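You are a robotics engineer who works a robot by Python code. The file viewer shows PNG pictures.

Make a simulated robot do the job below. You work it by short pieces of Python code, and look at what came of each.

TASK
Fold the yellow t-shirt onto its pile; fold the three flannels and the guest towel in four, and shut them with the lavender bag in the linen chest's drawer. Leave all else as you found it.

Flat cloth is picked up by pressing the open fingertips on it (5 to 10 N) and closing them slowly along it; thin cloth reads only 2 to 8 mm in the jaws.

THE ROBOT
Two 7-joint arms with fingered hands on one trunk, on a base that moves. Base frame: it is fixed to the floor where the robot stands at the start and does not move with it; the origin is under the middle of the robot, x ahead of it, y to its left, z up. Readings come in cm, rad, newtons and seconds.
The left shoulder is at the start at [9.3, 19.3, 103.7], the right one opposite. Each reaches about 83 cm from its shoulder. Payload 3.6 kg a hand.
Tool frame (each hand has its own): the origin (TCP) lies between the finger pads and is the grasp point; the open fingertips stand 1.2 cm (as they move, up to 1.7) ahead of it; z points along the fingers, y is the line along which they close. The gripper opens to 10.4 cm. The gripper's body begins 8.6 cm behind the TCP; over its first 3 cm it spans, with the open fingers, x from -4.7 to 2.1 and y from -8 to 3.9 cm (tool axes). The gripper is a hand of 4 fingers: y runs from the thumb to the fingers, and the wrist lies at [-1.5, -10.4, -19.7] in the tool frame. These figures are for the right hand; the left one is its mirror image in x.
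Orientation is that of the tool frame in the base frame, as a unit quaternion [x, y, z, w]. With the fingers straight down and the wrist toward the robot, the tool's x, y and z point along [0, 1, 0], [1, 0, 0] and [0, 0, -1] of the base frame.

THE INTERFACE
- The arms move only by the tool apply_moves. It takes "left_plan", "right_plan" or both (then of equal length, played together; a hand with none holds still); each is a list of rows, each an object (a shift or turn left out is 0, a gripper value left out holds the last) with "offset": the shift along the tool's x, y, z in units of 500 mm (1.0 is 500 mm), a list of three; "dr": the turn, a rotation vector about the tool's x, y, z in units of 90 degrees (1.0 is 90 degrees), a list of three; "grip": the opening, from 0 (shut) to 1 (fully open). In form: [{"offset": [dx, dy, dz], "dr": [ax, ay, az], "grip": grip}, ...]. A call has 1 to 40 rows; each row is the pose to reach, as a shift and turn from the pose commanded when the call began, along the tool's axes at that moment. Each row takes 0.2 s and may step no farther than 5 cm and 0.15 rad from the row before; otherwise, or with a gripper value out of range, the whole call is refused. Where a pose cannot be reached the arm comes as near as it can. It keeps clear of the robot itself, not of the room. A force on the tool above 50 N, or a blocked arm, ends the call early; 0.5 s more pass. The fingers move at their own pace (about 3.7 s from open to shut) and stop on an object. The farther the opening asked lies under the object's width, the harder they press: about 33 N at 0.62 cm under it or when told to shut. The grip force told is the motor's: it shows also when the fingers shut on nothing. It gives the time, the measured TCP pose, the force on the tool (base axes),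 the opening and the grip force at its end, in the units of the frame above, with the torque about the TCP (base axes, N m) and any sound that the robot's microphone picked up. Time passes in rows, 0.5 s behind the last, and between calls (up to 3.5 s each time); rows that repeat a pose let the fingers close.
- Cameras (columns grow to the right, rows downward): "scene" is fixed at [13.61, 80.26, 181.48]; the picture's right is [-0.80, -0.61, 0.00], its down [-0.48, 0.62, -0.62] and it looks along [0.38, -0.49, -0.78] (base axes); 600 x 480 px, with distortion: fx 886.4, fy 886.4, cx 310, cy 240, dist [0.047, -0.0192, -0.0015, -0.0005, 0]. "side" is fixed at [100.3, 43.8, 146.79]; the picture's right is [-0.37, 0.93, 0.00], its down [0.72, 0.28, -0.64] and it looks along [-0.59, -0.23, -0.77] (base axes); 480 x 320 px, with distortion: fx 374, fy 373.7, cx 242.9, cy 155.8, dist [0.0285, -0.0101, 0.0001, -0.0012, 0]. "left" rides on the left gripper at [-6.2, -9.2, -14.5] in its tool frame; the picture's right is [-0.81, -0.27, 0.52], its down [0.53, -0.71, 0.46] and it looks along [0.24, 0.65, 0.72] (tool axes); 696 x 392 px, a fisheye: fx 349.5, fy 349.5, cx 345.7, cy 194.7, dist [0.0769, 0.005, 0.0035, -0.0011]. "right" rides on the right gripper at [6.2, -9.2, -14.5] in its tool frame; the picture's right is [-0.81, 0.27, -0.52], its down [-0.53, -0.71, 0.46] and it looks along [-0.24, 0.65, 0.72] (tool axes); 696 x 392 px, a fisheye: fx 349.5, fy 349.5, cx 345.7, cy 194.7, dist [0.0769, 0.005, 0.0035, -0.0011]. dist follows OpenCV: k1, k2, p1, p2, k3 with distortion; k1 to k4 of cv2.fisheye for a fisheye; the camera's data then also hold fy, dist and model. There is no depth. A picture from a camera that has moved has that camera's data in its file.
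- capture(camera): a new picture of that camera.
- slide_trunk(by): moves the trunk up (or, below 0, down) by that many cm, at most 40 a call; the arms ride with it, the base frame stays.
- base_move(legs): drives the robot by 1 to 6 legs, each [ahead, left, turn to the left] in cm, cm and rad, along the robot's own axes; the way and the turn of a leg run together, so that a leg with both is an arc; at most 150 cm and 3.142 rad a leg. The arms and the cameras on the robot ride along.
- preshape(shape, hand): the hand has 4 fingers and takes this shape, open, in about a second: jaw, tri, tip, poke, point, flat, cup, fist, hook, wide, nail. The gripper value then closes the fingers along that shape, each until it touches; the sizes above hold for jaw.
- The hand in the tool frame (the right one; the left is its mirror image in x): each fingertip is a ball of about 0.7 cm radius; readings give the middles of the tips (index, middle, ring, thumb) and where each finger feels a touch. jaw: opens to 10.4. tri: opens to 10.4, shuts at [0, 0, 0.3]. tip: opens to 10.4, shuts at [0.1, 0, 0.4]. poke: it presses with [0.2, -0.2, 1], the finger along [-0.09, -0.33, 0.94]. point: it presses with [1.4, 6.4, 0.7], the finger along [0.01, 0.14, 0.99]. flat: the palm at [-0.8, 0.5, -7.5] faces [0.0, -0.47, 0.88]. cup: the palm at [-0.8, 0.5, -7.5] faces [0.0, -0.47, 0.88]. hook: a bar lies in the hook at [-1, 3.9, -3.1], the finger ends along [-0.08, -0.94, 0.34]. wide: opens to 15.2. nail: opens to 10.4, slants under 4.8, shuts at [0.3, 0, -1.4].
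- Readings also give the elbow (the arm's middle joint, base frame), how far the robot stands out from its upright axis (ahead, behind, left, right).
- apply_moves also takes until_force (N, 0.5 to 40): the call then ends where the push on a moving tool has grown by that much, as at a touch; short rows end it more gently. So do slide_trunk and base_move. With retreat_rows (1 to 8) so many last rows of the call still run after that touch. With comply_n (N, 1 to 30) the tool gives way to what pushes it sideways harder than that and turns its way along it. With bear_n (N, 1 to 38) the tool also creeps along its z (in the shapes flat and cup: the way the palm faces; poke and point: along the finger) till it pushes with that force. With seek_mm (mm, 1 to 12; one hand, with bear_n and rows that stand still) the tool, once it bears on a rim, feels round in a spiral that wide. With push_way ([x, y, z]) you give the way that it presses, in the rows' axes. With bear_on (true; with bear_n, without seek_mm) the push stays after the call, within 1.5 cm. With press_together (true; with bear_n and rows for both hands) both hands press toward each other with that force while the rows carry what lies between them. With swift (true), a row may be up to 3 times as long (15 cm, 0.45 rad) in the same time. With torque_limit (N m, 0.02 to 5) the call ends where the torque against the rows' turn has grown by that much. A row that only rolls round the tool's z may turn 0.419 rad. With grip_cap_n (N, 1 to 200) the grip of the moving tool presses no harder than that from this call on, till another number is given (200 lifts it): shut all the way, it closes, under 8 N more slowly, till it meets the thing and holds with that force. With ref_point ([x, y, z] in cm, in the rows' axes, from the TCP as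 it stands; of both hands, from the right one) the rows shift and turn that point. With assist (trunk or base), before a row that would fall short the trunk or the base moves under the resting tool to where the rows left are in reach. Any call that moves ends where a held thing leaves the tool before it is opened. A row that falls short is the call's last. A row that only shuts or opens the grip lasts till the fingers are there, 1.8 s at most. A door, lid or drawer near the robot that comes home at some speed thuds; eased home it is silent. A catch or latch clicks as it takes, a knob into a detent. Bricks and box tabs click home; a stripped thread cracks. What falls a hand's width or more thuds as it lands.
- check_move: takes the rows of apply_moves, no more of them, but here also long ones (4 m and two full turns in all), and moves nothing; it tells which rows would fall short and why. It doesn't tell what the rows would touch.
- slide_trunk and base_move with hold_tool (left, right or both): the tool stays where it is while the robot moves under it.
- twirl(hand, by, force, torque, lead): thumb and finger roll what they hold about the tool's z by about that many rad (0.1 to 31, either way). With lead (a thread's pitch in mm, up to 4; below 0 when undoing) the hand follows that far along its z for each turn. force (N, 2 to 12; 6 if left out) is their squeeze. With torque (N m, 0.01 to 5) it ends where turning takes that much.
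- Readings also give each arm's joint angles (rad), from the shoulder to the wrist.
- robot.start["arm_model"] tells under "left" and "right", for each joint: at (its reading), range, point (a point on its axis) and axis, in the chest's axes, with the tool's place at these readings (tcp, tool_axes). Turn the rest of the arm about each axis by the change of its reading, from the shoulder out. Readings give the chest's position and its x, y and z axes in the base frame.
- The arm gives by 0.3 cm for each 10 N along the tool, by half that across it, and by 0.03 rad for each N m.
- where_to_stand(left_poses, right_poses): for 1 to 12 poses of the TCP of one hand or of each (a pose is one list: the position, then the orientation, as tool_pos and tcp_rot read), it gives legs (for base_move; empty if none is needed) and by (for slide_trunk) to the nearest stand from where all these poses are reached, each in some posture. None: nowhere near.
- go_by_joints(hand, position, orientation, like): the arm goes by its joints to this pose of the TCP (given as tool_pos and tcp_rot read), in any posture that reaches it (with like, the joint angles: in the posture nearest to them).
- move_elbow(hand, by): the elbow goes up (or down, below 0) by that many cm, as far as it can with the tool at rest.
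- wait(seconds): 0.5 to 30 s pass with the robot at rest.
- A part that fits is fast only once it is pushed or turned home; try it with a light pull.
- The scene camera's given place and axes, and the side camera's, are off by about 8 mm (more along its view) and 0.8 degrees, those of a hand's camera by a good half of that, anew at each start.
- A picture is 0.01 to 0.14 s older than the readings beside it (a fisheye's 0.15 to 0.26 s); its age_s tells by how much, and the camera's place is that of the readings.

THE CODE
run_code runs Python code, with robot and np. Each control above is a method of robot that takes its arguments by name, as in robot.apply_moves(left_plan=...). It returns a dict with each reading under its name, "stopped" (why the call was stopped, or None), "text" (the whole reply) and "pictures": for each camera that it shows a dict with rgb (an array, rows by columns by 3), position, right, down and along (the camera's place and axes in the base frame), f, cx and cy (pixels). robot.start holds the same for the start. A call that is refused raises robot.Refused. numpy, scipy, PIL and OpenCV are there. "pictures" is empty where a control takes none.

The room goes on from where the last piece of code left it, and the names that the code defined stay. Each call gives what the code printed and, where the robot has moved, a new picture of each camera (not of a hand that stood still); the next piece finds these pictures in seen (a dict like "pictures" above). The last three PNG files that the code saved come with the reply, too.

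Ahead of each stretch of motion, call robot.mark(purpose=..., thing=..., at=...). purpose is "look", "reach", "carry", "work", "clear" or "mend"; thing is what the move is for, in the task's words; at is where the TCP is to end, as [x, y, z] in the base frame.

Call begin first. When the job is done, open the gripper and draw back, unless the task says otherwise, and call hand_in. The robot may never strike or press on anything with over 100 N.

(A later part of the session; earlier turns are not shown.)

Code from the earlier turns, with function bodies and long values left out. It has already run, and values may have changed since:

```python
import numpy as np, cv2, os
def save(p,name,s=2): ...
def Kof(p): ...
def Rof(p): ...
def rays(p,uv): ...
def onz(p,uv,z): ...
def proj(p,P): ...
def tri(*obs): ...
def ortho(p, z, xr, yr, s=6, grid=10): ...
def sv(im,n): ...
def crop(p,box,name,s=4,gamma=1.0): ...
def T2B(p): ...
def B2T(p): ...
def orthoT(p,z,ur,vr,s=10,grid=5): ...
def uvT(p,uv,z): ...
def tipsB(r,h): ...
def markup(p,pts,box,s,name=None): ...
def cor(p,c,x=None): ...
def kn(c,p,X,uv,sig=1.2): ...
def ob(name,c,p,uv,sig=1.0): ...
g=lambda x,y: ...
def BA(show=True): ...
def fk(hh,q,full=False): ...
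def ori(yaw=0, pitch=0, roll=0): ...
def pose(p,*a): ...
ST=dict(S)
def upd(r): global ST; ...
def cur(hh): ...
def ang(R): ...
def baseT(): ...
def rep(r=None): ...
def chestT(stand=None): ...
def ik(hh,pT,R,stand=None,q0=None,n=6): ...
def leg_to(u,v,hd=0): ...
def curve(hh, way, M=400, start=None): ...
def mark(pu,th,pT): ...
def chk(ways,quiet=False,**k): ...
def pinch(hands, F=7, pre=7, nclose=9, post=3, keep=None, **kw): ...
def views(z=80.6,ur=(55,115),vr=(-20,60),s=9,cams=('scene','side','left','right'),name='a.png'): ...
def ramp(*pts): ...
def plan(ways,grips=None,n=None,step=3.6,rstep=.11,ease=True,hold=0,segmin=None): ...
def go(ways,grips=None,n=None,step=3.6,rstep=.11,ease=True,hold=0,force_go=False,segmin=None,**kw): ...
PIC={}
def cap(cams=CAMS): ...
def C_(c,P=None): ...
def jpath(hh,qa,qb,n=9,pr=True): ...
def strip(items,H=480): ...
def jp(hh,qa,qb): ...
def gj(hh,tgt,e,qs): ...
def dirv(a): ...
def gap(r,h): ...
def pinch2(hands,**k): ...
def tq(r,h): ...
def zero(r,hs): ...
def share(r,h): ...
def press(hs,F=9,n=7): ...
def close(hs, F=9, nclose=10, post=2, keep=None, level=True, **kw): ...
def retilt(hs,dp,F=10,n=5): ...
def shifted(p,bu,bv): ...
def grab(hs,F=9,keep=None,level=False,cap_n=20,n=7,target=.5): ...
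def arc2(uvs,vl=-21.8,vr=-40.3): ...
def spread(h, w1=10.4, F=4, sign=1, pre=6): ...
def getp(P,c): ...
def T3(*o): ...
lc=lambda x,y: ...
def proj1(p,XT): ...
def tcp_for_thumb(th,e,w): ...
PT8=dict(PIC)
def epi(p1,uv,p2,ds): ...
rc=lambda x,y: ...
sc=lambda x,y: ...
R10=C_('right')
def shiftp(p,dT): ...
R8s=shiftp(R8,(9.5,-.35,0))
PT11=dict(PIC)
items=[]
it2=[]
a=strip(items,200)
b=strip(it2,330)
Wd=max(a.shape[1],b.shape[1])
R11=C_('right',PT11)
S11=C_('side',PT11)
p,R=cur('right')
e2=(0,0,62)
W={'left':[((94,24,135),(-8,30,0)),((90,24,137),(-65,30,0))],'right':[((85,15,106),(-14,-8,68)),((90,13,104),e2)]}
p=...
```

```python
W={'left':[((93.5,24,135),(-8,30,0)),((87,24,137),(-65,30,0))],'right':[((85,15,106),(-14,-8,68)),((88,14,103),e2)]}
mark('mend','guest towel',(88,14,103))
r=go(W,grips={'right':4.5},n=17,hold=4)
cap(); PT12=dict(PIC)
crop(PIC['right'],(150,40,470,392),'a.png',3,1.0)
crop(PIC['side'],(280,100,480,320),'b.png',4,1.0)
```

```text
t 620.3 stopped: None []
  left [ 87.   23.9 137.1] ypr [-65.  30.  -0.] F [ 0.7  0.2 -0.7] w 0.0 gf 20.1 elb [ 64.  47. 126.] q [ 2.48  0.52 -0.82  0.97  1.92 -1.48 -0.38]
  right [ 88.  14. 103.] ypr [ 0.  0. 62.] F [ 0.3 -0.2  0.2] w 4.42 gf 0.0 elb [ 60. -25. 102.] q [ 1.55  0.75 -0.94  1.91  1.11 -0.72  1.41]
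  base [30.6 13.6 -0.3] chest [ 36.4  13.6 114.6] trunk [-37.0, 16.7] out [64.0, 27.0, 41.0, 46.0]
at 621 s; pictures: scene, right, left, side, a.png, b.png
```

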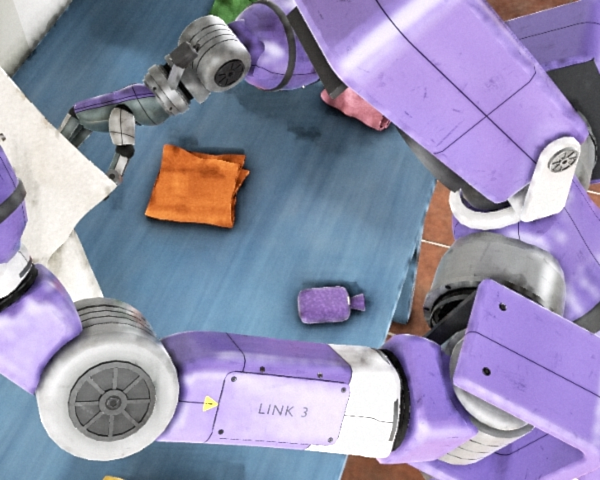

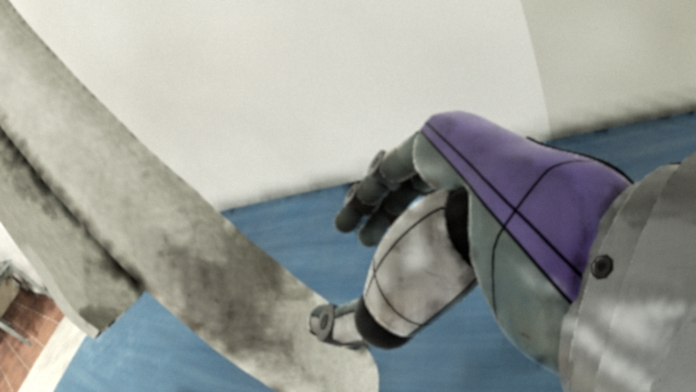

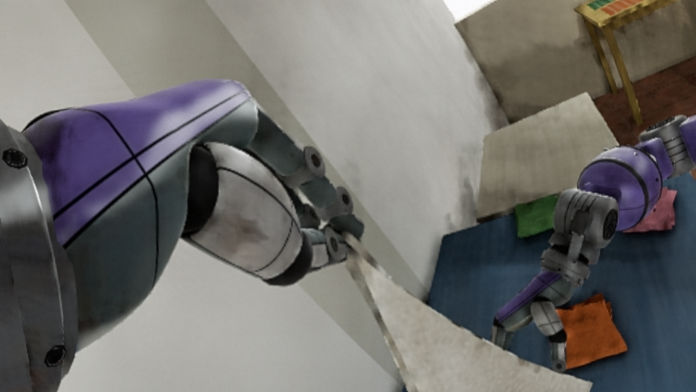

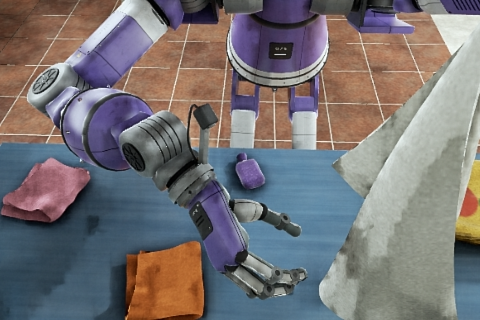

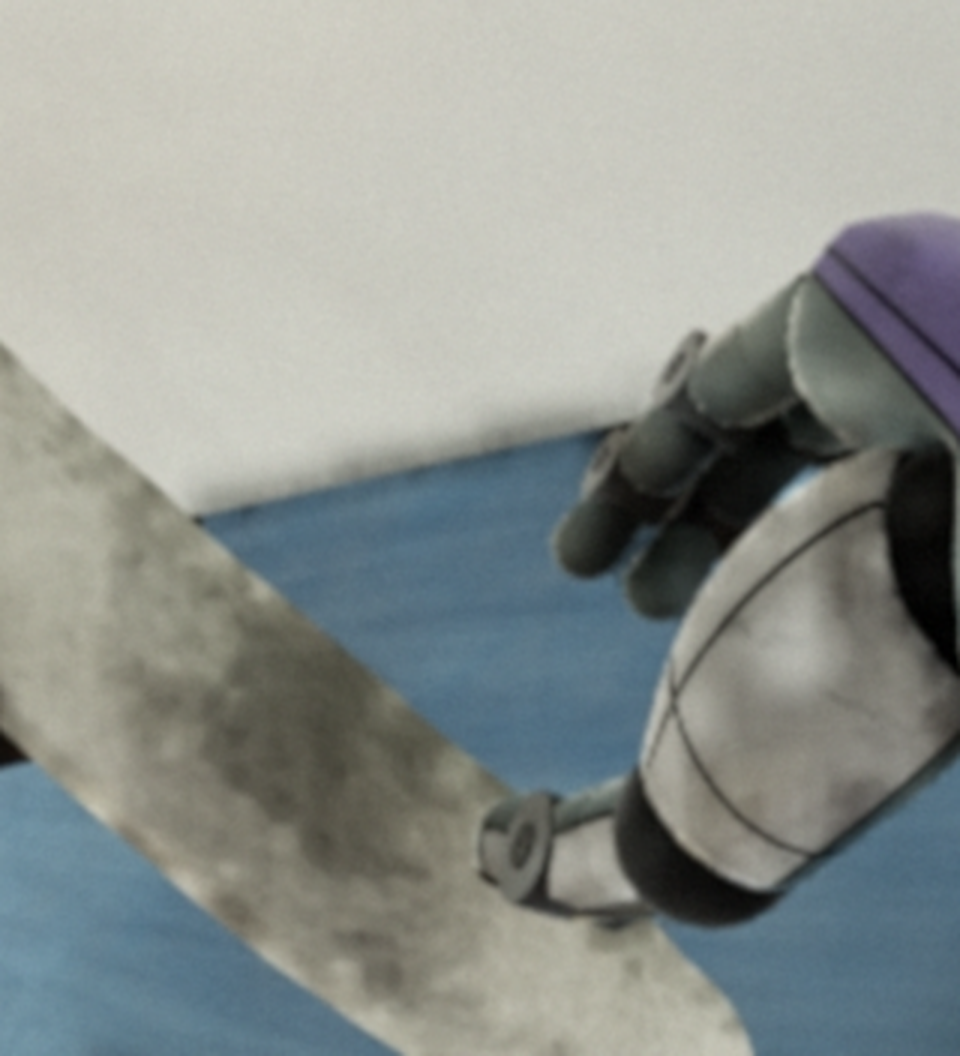

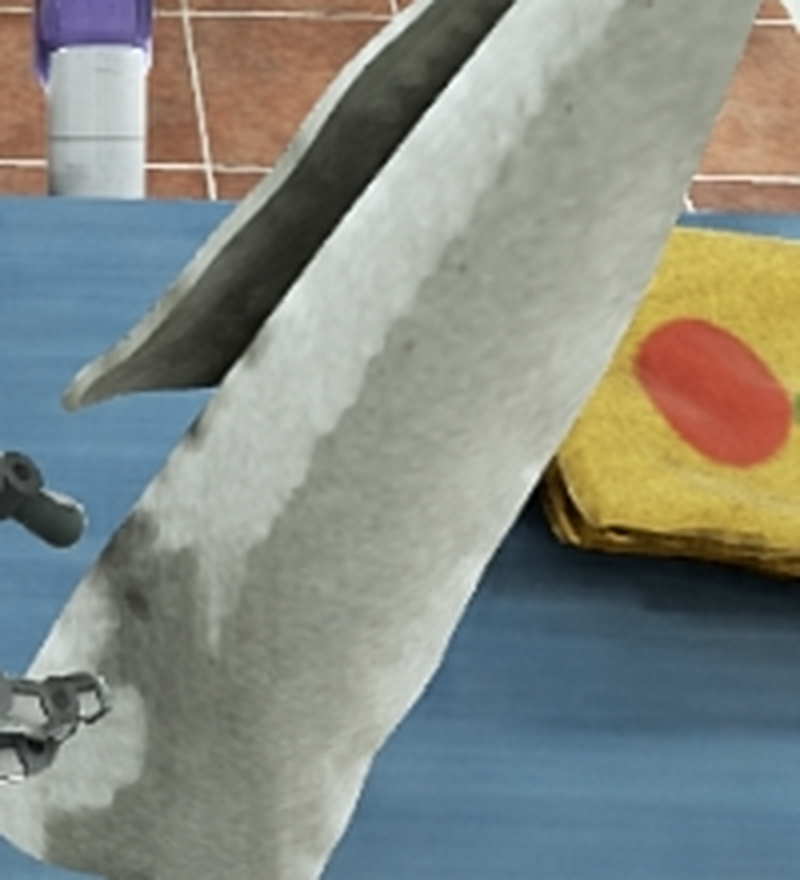

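```python
r=robot.wait(seconds=3);rep(r)
cap(); PT13=dict(PIC)
crop(PIC['right'],(0,0,460,392),'a.png',2.4,1.0)
crop(PIC['side'],(280,0,480,320),'b.png',3,1.0)
crop(PIC['scene'],(0,40,200,340),'c.png',3,2.0)
```

```text
t 628.2 stopped: None []
  left [ 87.   24.  137.1] ypr [-65.  30.  -0.] F [ 0.8  0.1 -0.8] w 0.0 gf 19.8 elb [ 64.  47. 126.] q [ 2.48  0.52 -0.82  0.97  1.92 -1.48 -0.38]
  right [ 88.  14. 103.] ypr [ 0.  0. 62.] F [ 0.2 -0.1  0.2] w 4.42 gf 0.1 elb [ 60. -25. 102.] q [ 1.55  0.75 -0.94  1.91  1.11 -0.72  1.41]
  base [30.6 13.6 -0.3] chest [ 36.4  13.6 114.6] trunk [-37.0, 16.7] out [64.0, 27.0, 41.0, 46.0]
at 629 s; pictures: scene, side, a.png, b.png, c.png
```

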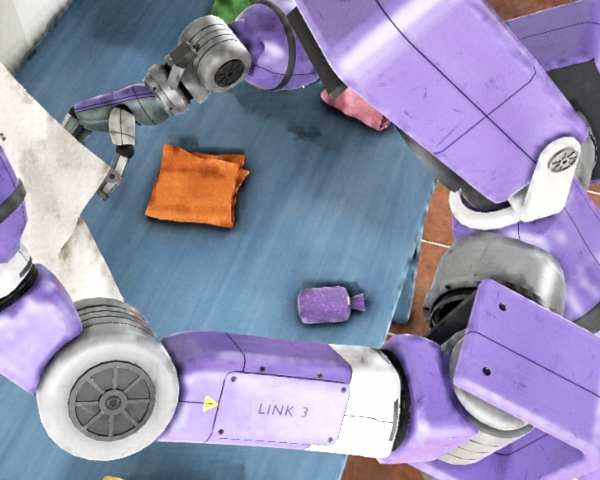

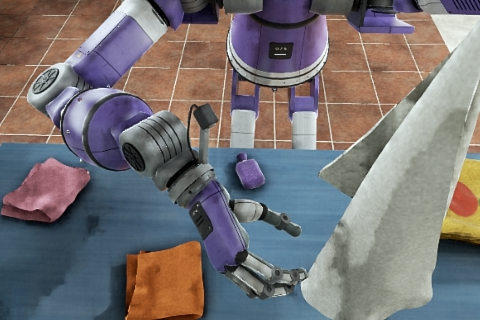

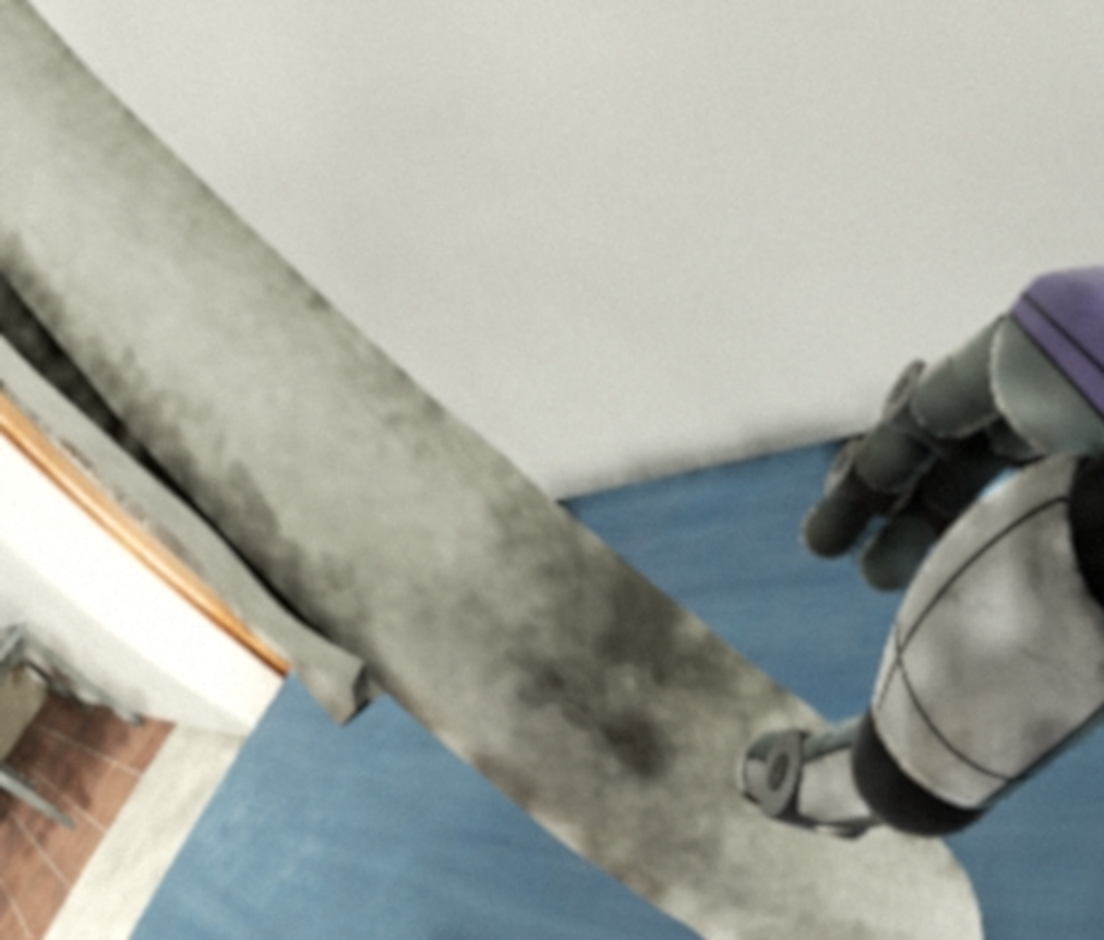

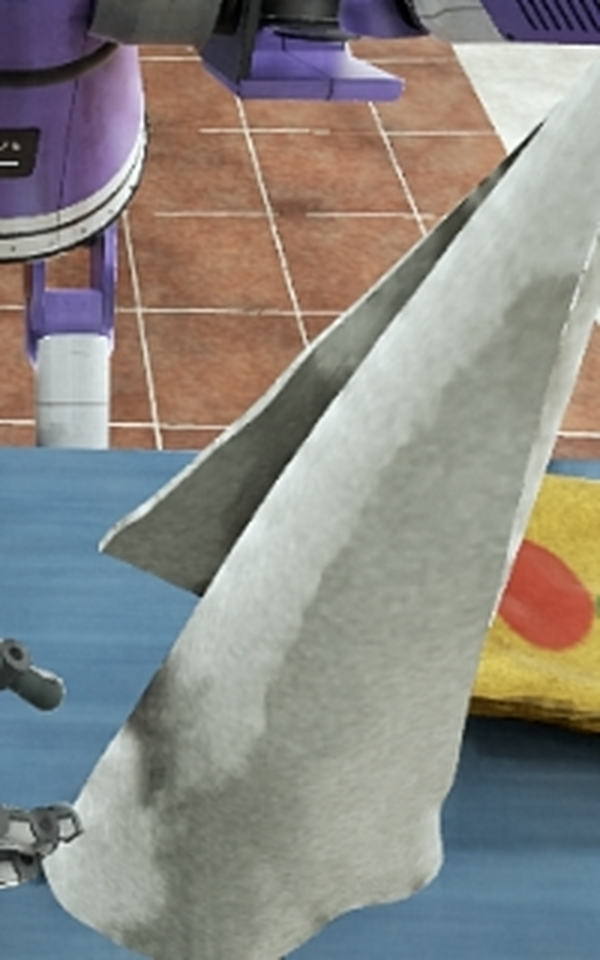

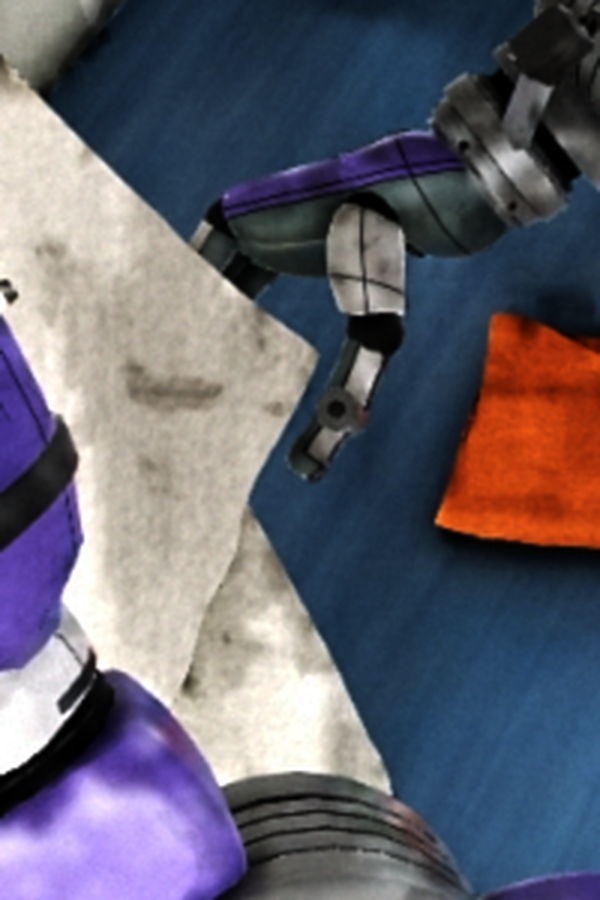

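```python
S,Cc,Rr=C_('side'),C_('scene'),C_('right')
k2=T3((S,(280+101/3,547/3)),(Cc,(318/3,40+355/3)));print('K2',k2,np.linalg.norm(k2[0]-B2T(cur('left')[0])))
print('in right',proj(Rr,T2B(k2[0])),(365/2.4,660/2.4),(345/2.4,722/2.4))
print(T3((S,(280+101/3,547/3)),(Rr,(365/2.4,660/2.4))))
print('hem fold',T3((Cc,(185/3,40+690/3)),(Rr,(345/2.4,722/2.4))))
for x in epi(S,(280+203/3,593/3),Cc,(44,48,52,56,60)): print(x,proj(Rr,T2B(x[0])).round(0))
print()
for x in epi(Rr,(250,240),S,(16,20,24,28,32,36)): print(x)
print()
for x in epi(Rr,(180,305),S,(16,20,24,28,32,36)): print(x,proj(Cc,T2B(x[0])).round(0))
its=[]
for i in range(8):
    cap(('side',)); its.append((PIC['side'],(290,140,370,220)))
sv(strip(its,170),'a.png')
```

```text
K2 (array([ 82.5,  15.5, 110.8]), [0.31, 0.31]) 27.963438431257284
in right [[150.61570249 267.00477748]] (152.08333333333334, 275.0) (143.75, 300.83333333333337)
(array([ 82.4,  15.8, 110.4]), [0.05, 0.05])
hem fold (array([ 83.4,  27. , 105.3]), [0.5, 0.5])
([85.1, 19.2, 111.4], [[64.0, 175.0]]) [[137. 213.]]
([83.0, 20.2, 108.1], [[85.0, 206.0]]) [[155. 294.]]
([80.8, 21.2, 104.9], [[105.0, 235.0]]) [[172. 361.]]
([78.6, 22.1, 101.7], [[124.0, 264.0]]) [[190. 416.]]
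([76.5, 23.1, 98.5], [[142.0, 292.0]]) [[207. 458.]]

([86.3, 15.8, 107.5], [[313.0, 223.0]])
([88.2, 18.8, 105.6], [[337.0, 246.0]])
([90.0, 21.8, 103.7], [[361.0, 268.0]])
([91.8, 24.8, 101.7], [[385.0, 291.0]])
([93.7, 27.8, 99.8], [[409.0, 313.0]])
([95.5, 30.8, 97.9], [[433.0, 336.0]])

([82.6, 17.7, 107.9], [[326.0, 195.0]]) [[ 99. 191.]]
([83.5, 21.1, 106.1], [[352.0, 211.0]]) [[ 80. 222.]]
([84.4, 24.6, 104.3], [[378.0, 225.0]]) [[ 62. 254.]]
([85.3, 28.0, 102.5], [[402.0, 240.0]]) [[ 43. 286.]]
([86.2, 31.5, 100.7], [[426.0, 253.0]]) [[ 24. 318.]]
([87.1, 34.9, 98.9], [[450.0, 267.0]]) [[  4. 350.]]
at 634 s; pictures: a.png
```

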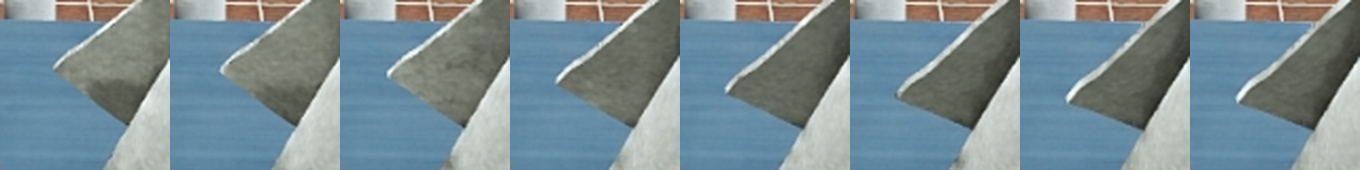

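```python
e3=(-8,-5,64)
W={'left':[((87,24,135),(-65,30,0)),((87,24,132),(-65,30,0))],'right':[((86,9.5,104.5),(-3,-2,63)),((82,10,108.7),e3)]}
mark('reach','guest towel',(82,10,108.7))
r=go(W,grips={'right':4.2},n=9,hold=4)
cap(); PT14=dict(PIC)
crop(PIC['right'],(150,40,470,392),'a.png',3,1.0)
its=[]
for i in range(8):
    cap(('side',)); its.append((PIC['side'],(260,140,380,260)))
sv(np.vstack([strip(its[:4],300),strip(its[4:],300)]),'b.png')
```

```text
t 637.0 stopped: None []
  left [ 87.  24. 132.] ypr [-65.  30.  -0.] F [ 0.6 -0.  -0.7] w 0.0 gf 19.8 elb [ 63.  50. 122.] q [ 2.34  0.64 -0.83  1.21  1.94 -1.38 -0.34]
  right [ 82.   10.  108.7] ypr [-8. -5. 64.] F [ 0.5 -0.2  0. ] w 4.21 gf 0.1 elb [ 56. -29. 105.] q [ 1.56  0.93 -0.8   2.22  1.06 -0.93  1.79]
  base [30.6 13.6 -0.3] chest [ 36.4  13.6 114.6] trunk [-37.0, 16.7] out [61.0, 27.0, 44.0, 50.0]
at 639 s; pictures: scene, right, left, side, a.png, b.png
```

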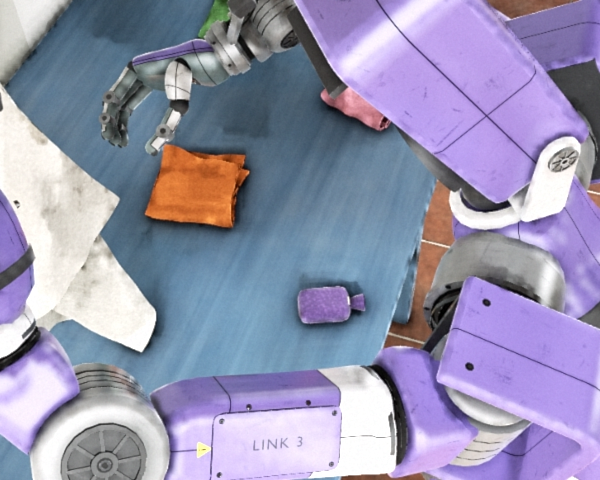

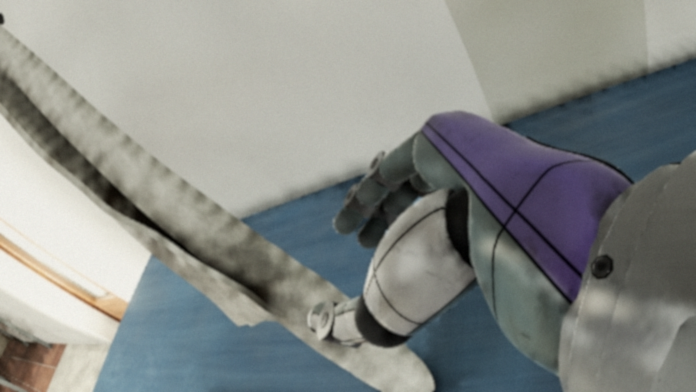

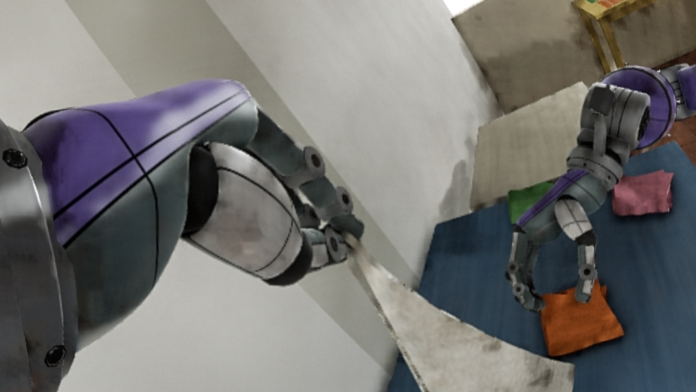

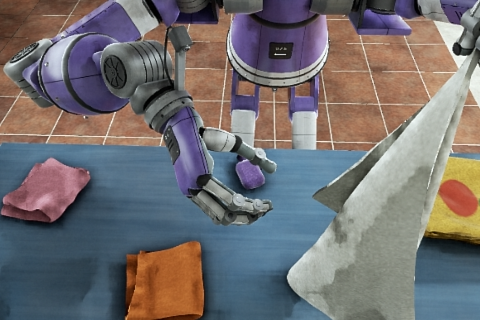

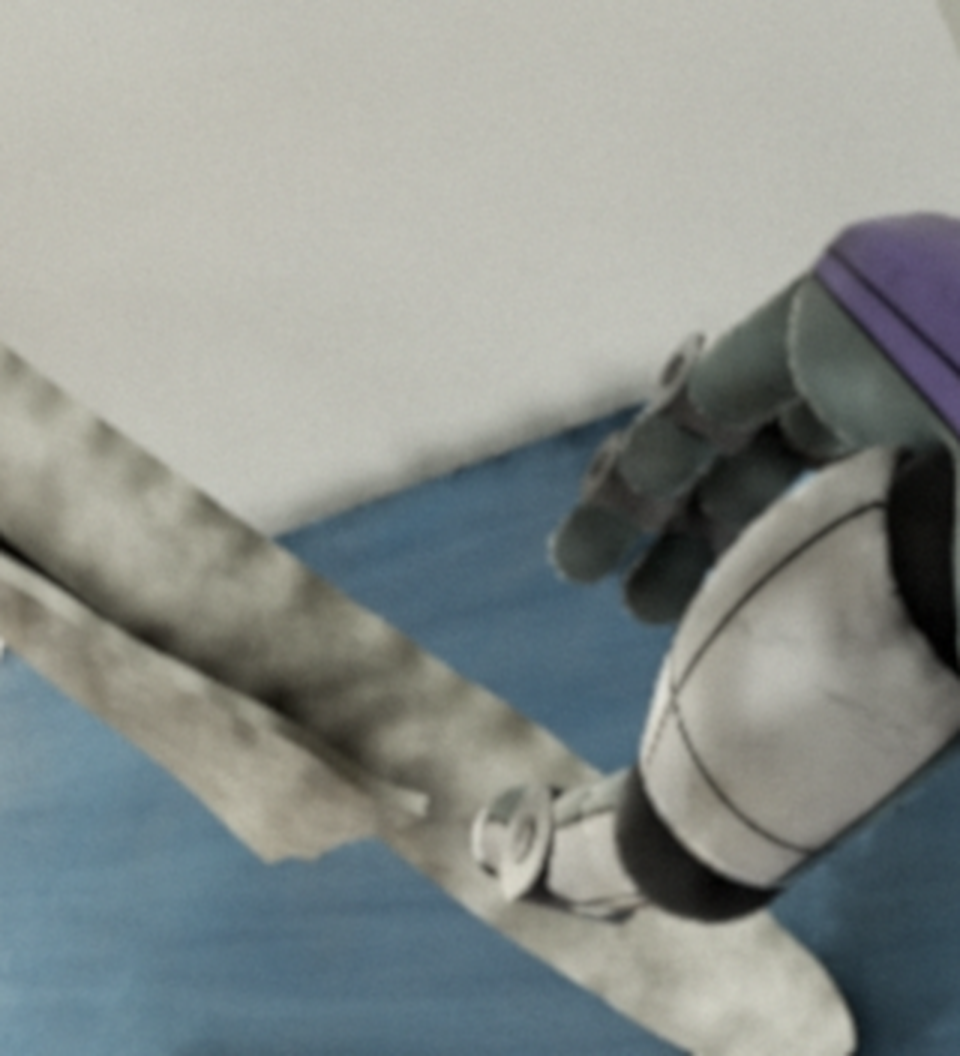

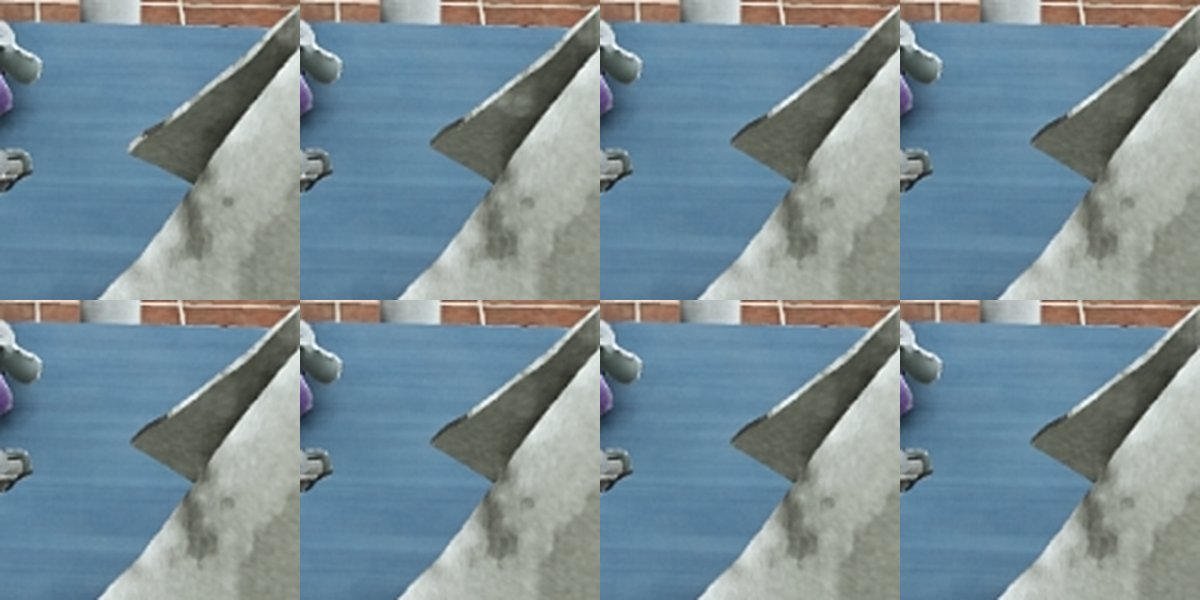

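```python
cap(); PT15=dict(PIC)
S,Cc,Rr,Lf=C_('side'),C_('scene'),C_('right'),C_('left')
p,R=cur('right')
k2=T3((S,(312.3,196.5)),(Cc,(119.5,199)));print('K2',k2,(R.T@(T2B(k2[0])-p)).round(1),proj(Rr,T2B(k2[0])),proj(Lf,T2B(k2[0])))
for uv in ((338,213),(330,222),(320,235),(345,200)):
    o=np.array(S['position']);d=rays(S,uv)[0];print(uv)
    for s in (44,48,52,56,60):
        X=o+d*s;print('   ',B2T(X).round(1),proj(Rr,X).round(0),(R.T@(X-p)).round(1))
crop(PIC['right'],(150,180,400,392),'a.png',4,1.0)
```

```text
K2 (array([ 81.2,  16.3, 105.6]), [0.03, 0.03]) [-0.2 -1.4  6.9] [[286.32305396 316.48852897]] [[574.77731286 364.22626959]]
(338, 213)
    [ 86.5  18.2 110.2] [[240. 221.]] [5.4 3.2 7. ]
    [ 84.4  19.1 106.9] [[256. 272.]] [2.5 1.3 9.1]
    [ 82.4  19.9 103.6] [[271. 317.]] [-0.4 -0.5 11.1]
    [ 80.3  20.8 100.2] [[285. 357.]] [-3.3 -2.4 13.2]
    [78.3 21.7 96.9] [[298. 391.]] [-6.2 -4.2 15.3]
(330, 222)
    [ 87.3  17.4 109.5] [[258. 214.]] [4.6 4.1 6.6]
    [ 85.3  18.2 106.1] [[274. 264.]] [1.6 2.4 8.7]
    [ 83.3  18.9 102.8] [[290. 309.]] [-1.4  0.6 10.7]
    [81.4 19.7 99.4] [[304. 348.]] [-4.4 -1.1 12.7]
    [79.4 20.5 96. ] [[317. 382.]] [-7.3 -2.9 14.7]
(320, 235)
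    [ 88.5  16.3 108.6] [[281. 205.]] [3.4 5.5 6.1]
    [ 86.6  17.  105.2] [[298. 253.]] [0.4 3.9 8.1]
    [ 84.8  17.7 101.7] [[314. 296.]] [-2.7  2.3 10.1]
    [82.9 18.3 98.2] [[328. 334.]] [-5.8  0.7 12.1]
    [81.  19.  94.7] [[341. 367.]] [-8.8 -1.  14. ]
(345, 200)
    [ 85.3  19.  111.2] [[218. 229.]] [6.4 1.9 7.2]
    [ 83.2  19.9 107.9] [[233. 282.]] [ 3.6 -0.1  9.3]
    [ 81.   20.8 104.7] [[249. 329.]] [ 0.8 -2.1 11.3]
    [ 78.9  21.7 101.4] [[263. 370.]] [-2.  -4.  13.4]
    [76.7 22.7 98.2] [[276. 405.]] [-4.8 -6.  15.5]
at 639 s; pictures: a.png
```

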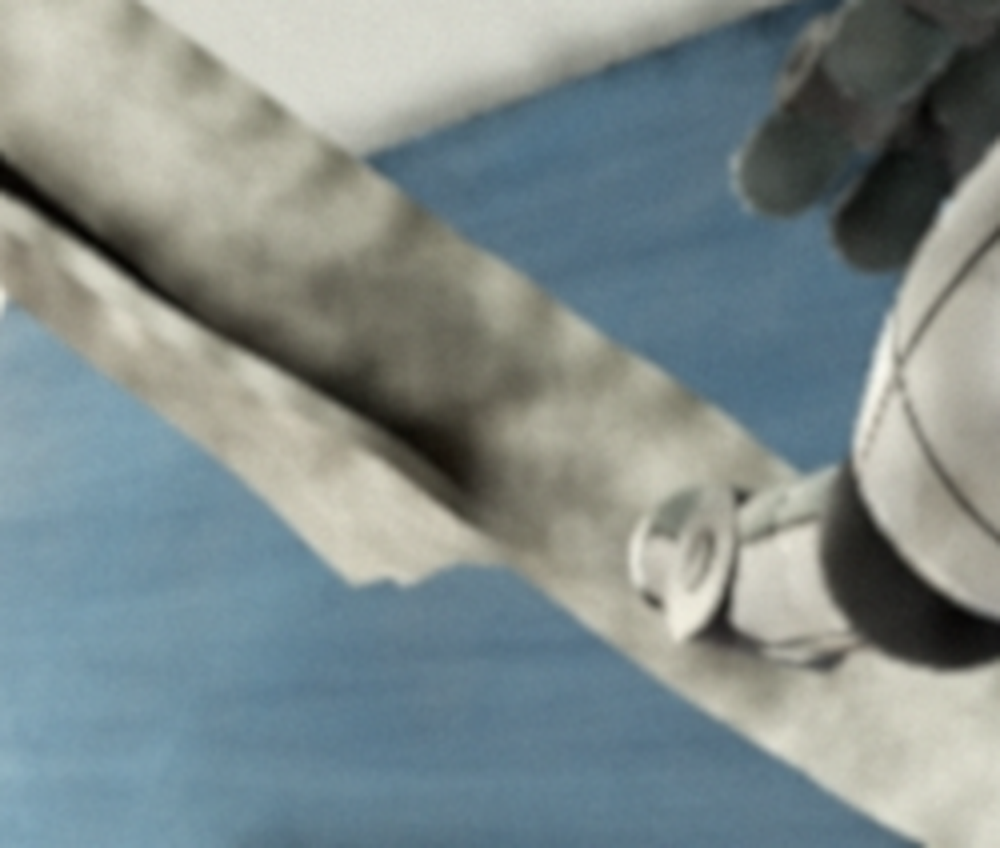

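```python
t1=B2T(p+R@np.array([1.1,-1.9,3.5]));t2=B2T(p+R@np.array([1.2,-1.9,8.4]))
mark('reach','guest towel',t2)
r=go({'right':[(t1,e3),(t2,e3)]},grips={'right':2.6},n=8,hold=1)
cap(); 
crop(PIC['right'],(220,150,420,340),'a.png',4.5,1.0)
a=strip([(PIC['side'],(260,140,380,260)),(PIC['scene'],(40,110,200,270)),(PIC['left'],(480,250,640,392))],420);sv(a,'b.png')
```

```text
t 640.8 stopped: None []
  left [ 87.  24. 132.] ypr [-65.  30.  -0.] F [ 0.6 -0.1 -0.6] w 0.0 gf 19.9 elb [ 63.  50. 122.] q [ 2.34  0.64 -0.83  1.21  1.94 -1.38 -0.34]
  right [ 81.   18.3 106.2] ypr [-8. -5. 64.] F [ 0.4 -0.6  0. ] w 2.81 gf 0.0 elb [ 61. -23. 102.] q [ 1.56  0.67 -0.92  2.24  0.74 -1.07  1.99]
  base [30.6 13.6 -0.3] chest [ 36.4  13.6 114.6] trunk [-37.0, 16.7] out [61.0, 27.0, 44.0, 44.0]
at 641 s; pictures: scene, right, side, a.png, b.png
```

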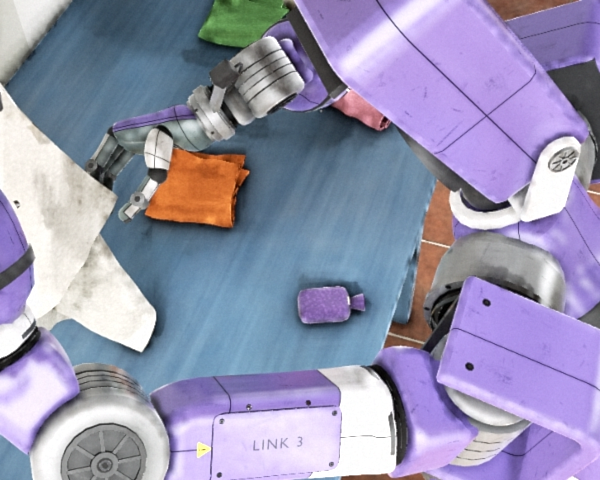

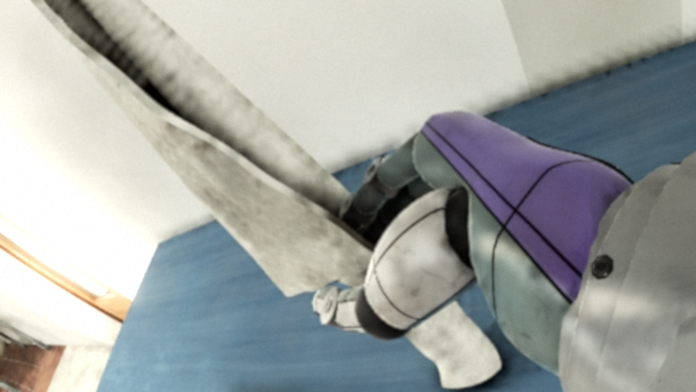

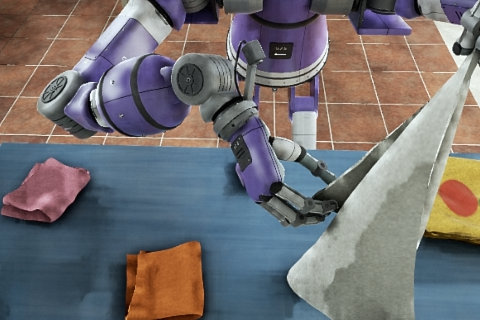

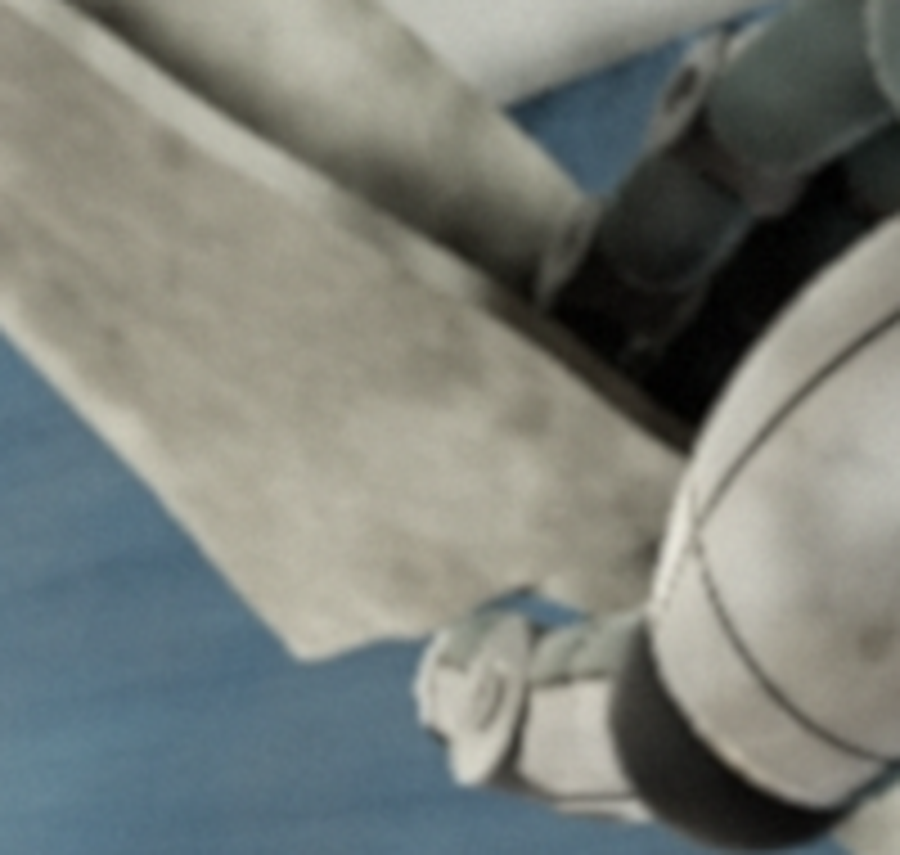

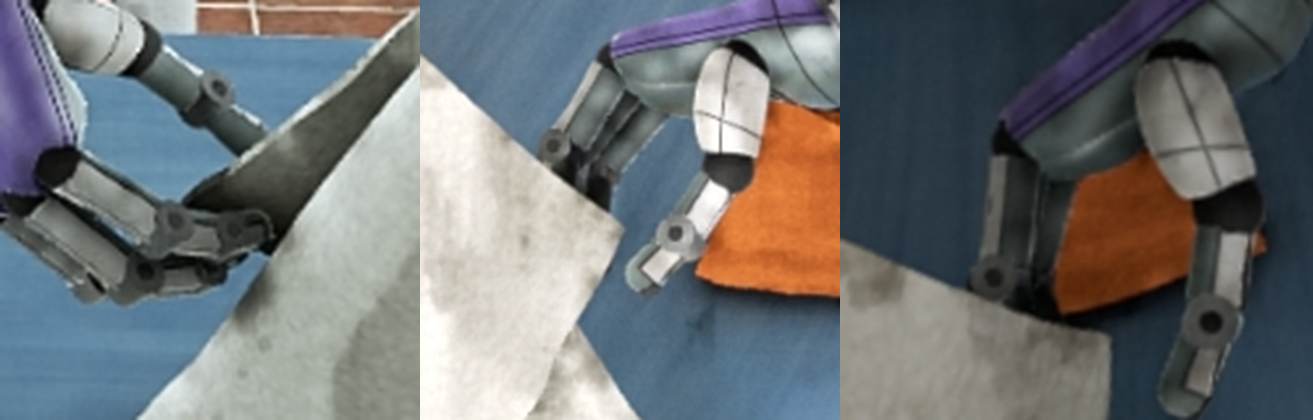

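```python
rows=[{'offset':[0,0,0],'grip':max(0,(2.8-.55*i))/10.4} for i in range(1,7)]+[{'offset':[0,0,0],'grip':0}]*3
r=robot.apply_moves(right_plan=rows,grip_cap_n=22);rep(r)
print(gap(r,'right'),r.get('right_touch'),r['right_fingertips'])
cap(('right','side','scene'))
crop(PIC['right'],(220,150,420,340),'a.png',4,1.0)
```

```text
t 643.9 stopped: None []
  left [ 87.  24. 132.] ypr [-65.  30.  -0.] F [ 0.6 -0.1 -0.7] w 0.0 gf 20.3 elb [ 63.  50. 122.] q [ 2.34  0.64 -0.83  1.21  1.94 -1.38 -0.34]
  right [ 81.   18.3 106.2] ypr [-8. -5. 64.] F [ 0.3 -0.3  0.2] w 0.52 gf 22.0 elb [ 61. -23. 102.] q [ 1.56  0.67 -0.92  2.24  0.74 -1.07  1.99]
  base [30.6 13.6 -0.3] chest [ 36.4  13.6 114.6] trunk [-37.0, 16.7] out [61.0, 27.0, 44.0, 44.0]
(1.1, -0.02) None [[0.75, 0.95, 0.39], [-1.16, 0.7, 0.25], [-2.75, 0.56, 0.02], [0.0, -0.4, -0.02]]
at 644 s; pictures: scene, right, side, a.png
```

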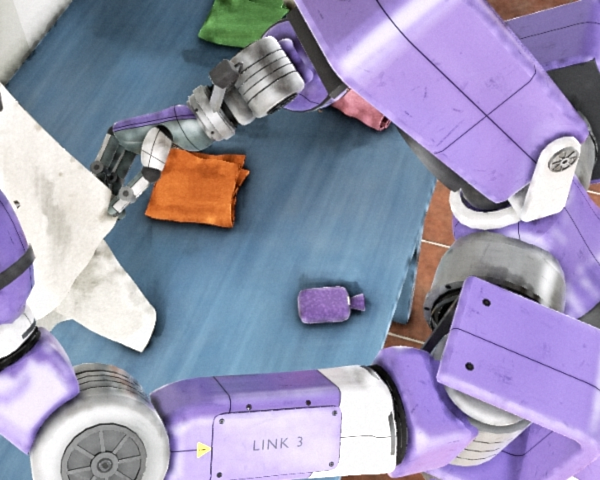

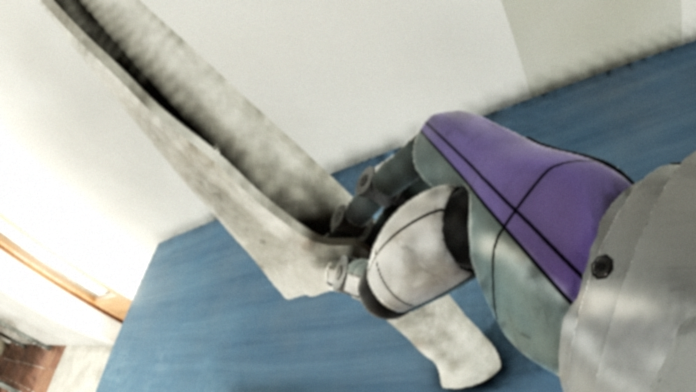

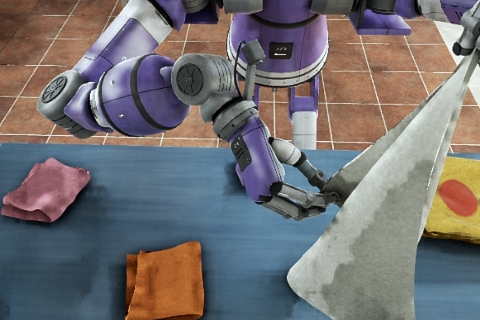

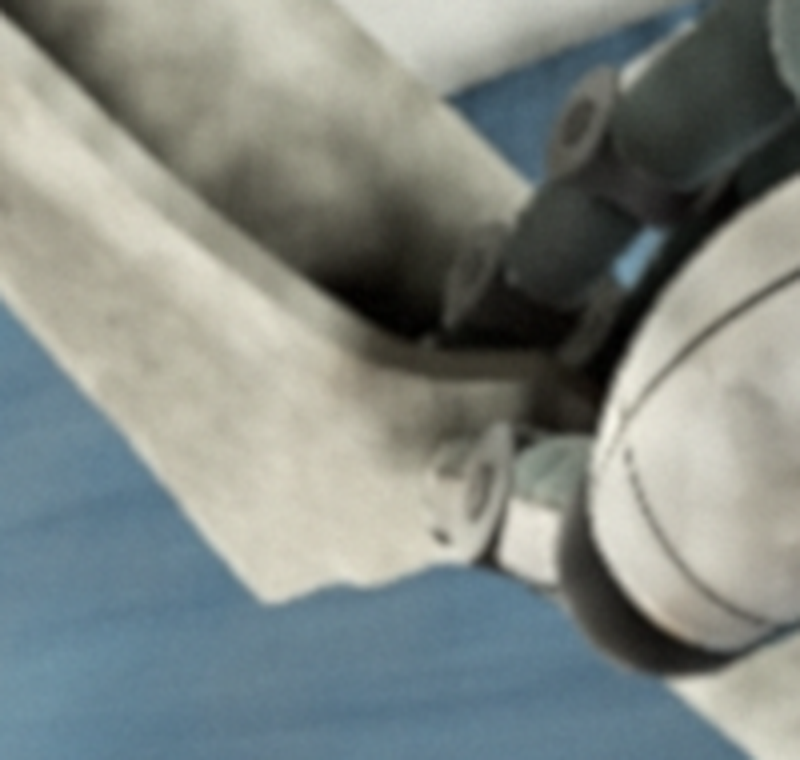

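```python
W={'left':[((86,27.5,132),(-42,28,0)),((84,31.5,132),(-16,27,0)),((82,34,132),(0,25,0))],
   'right':[((81,11.5,112.5),(-5,5,45)),((81.5,8,123),(-2,18,20)),((82,8,132),(0,25,0))]}
for a_,b_ in zip(W['left'],W['right']): print(np.linalg.norm(np.array(a_[0])-b_[0]))
mark('work','guest towel',(82,8,132))
r=go(W,step=2.4,hold=2)
cap(); PT16=dict(PIC)
crop(PIC['side'],(120,0,480,320),'a.png',2.5,1.0)
```

```text
25.71478174124758
25.288337232803585
26.0
t 647.9 stopped: None []
  left [ 82.  34. 132.] ypr [ 0. 26.  0.] F [ 0.8 -0.3 -0.3] w 0.0 gf 19.5 elb [ 56.  55. 126.] q [ 2.63  0.89 -1.1   1.85  1.24 -1.68  0.86]
  right [ 82.1   8.1 132. ] ypr [-0. 25. -0.] F [-0.  -0.1 -0.5] w 0.49 gf 21.5 elb [ 63. -17. 129.] q [ 2.61  0.46 -1.08  1.75  1.09 -1.84  1.1 ]
  base [30.6 13.6 -0.3] chest [ 36.4  13.6 114.7] trunk [-37.0, 16.7] out [55.0, 27.0, 49.0, 38.0]
at 649 s; pictures: scene, right, left, side, a.png
```

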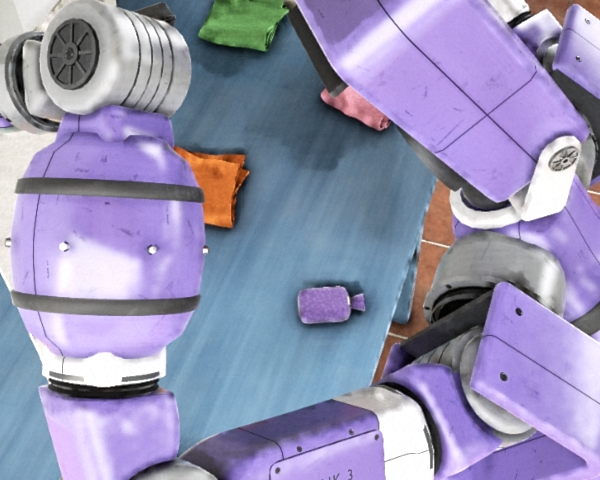

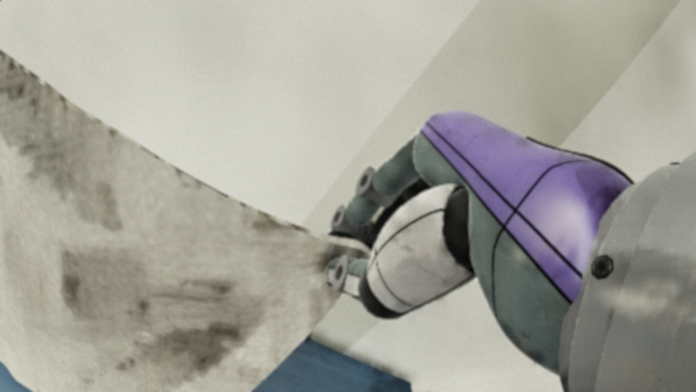

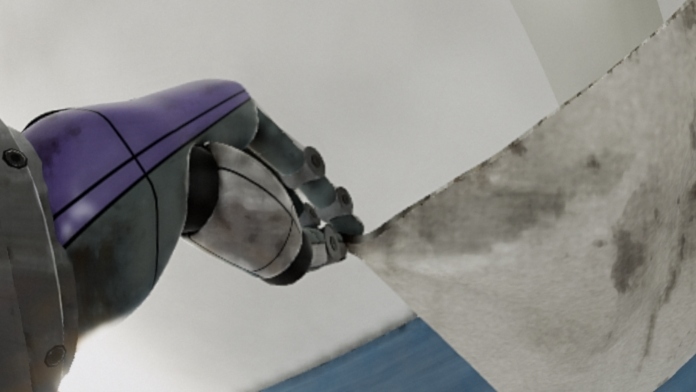

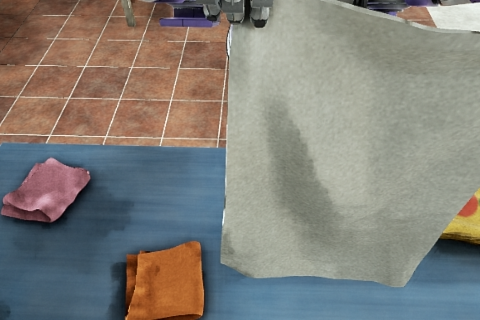

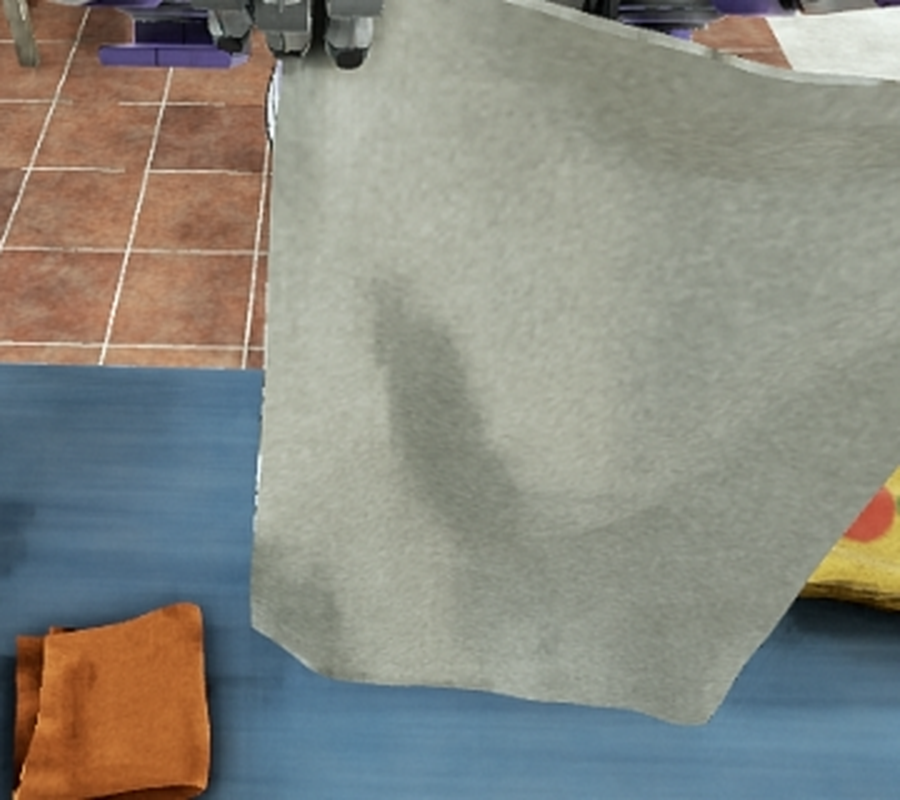

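```python
S=C_('side')
for uv in ((221,262),(250,277),(403,288),(330,279)):
    print(uv,[uvT(S,uv,z).tolist() for z in (82,84,86,88,90)])
print(proj(S,cur('right')[0]),proj(S,cur('left')[0]))
```

```text
(221, 262) [[[80.4, 3.1, 82.0]], [[81.3, 3.2, 84.0]], [[82.2, 3.4, 86.0]], [[83.1, 3.6, 88.0]], [[84.0, 3.8, 90.0]]]
(250, 277) [[[83.0, 8.4, 82.0]], [[83.8, 8.5, 84.0]], [[84.6, 8.5, 86.0]], [[85.4, 8.5, 88.0]], [[86.2, 8.5, 90.0]]]
(403, 288) [[[83.7, 34.9, 82.0]], [[84.4, 34.1, 84.0]], [[85.2, 33.3, 86.0]], [[86.0, 32.5, 88.0]], [[86.8, 31.7, 90.0]]]
(330, 279) [[[82.7, 22.5, 82.0]], [[83.5, 22.1, 84.0]], [[84.3, 21.7, 86.0]], [[85.1, 21.3, 88.0]], [[85.9, 20.8, 90.0]]]
[[251.08007122   9.18061713]] [[605.52004612  13.83188726]]
at 649 s; pictures: none, as the robot has not moved
```

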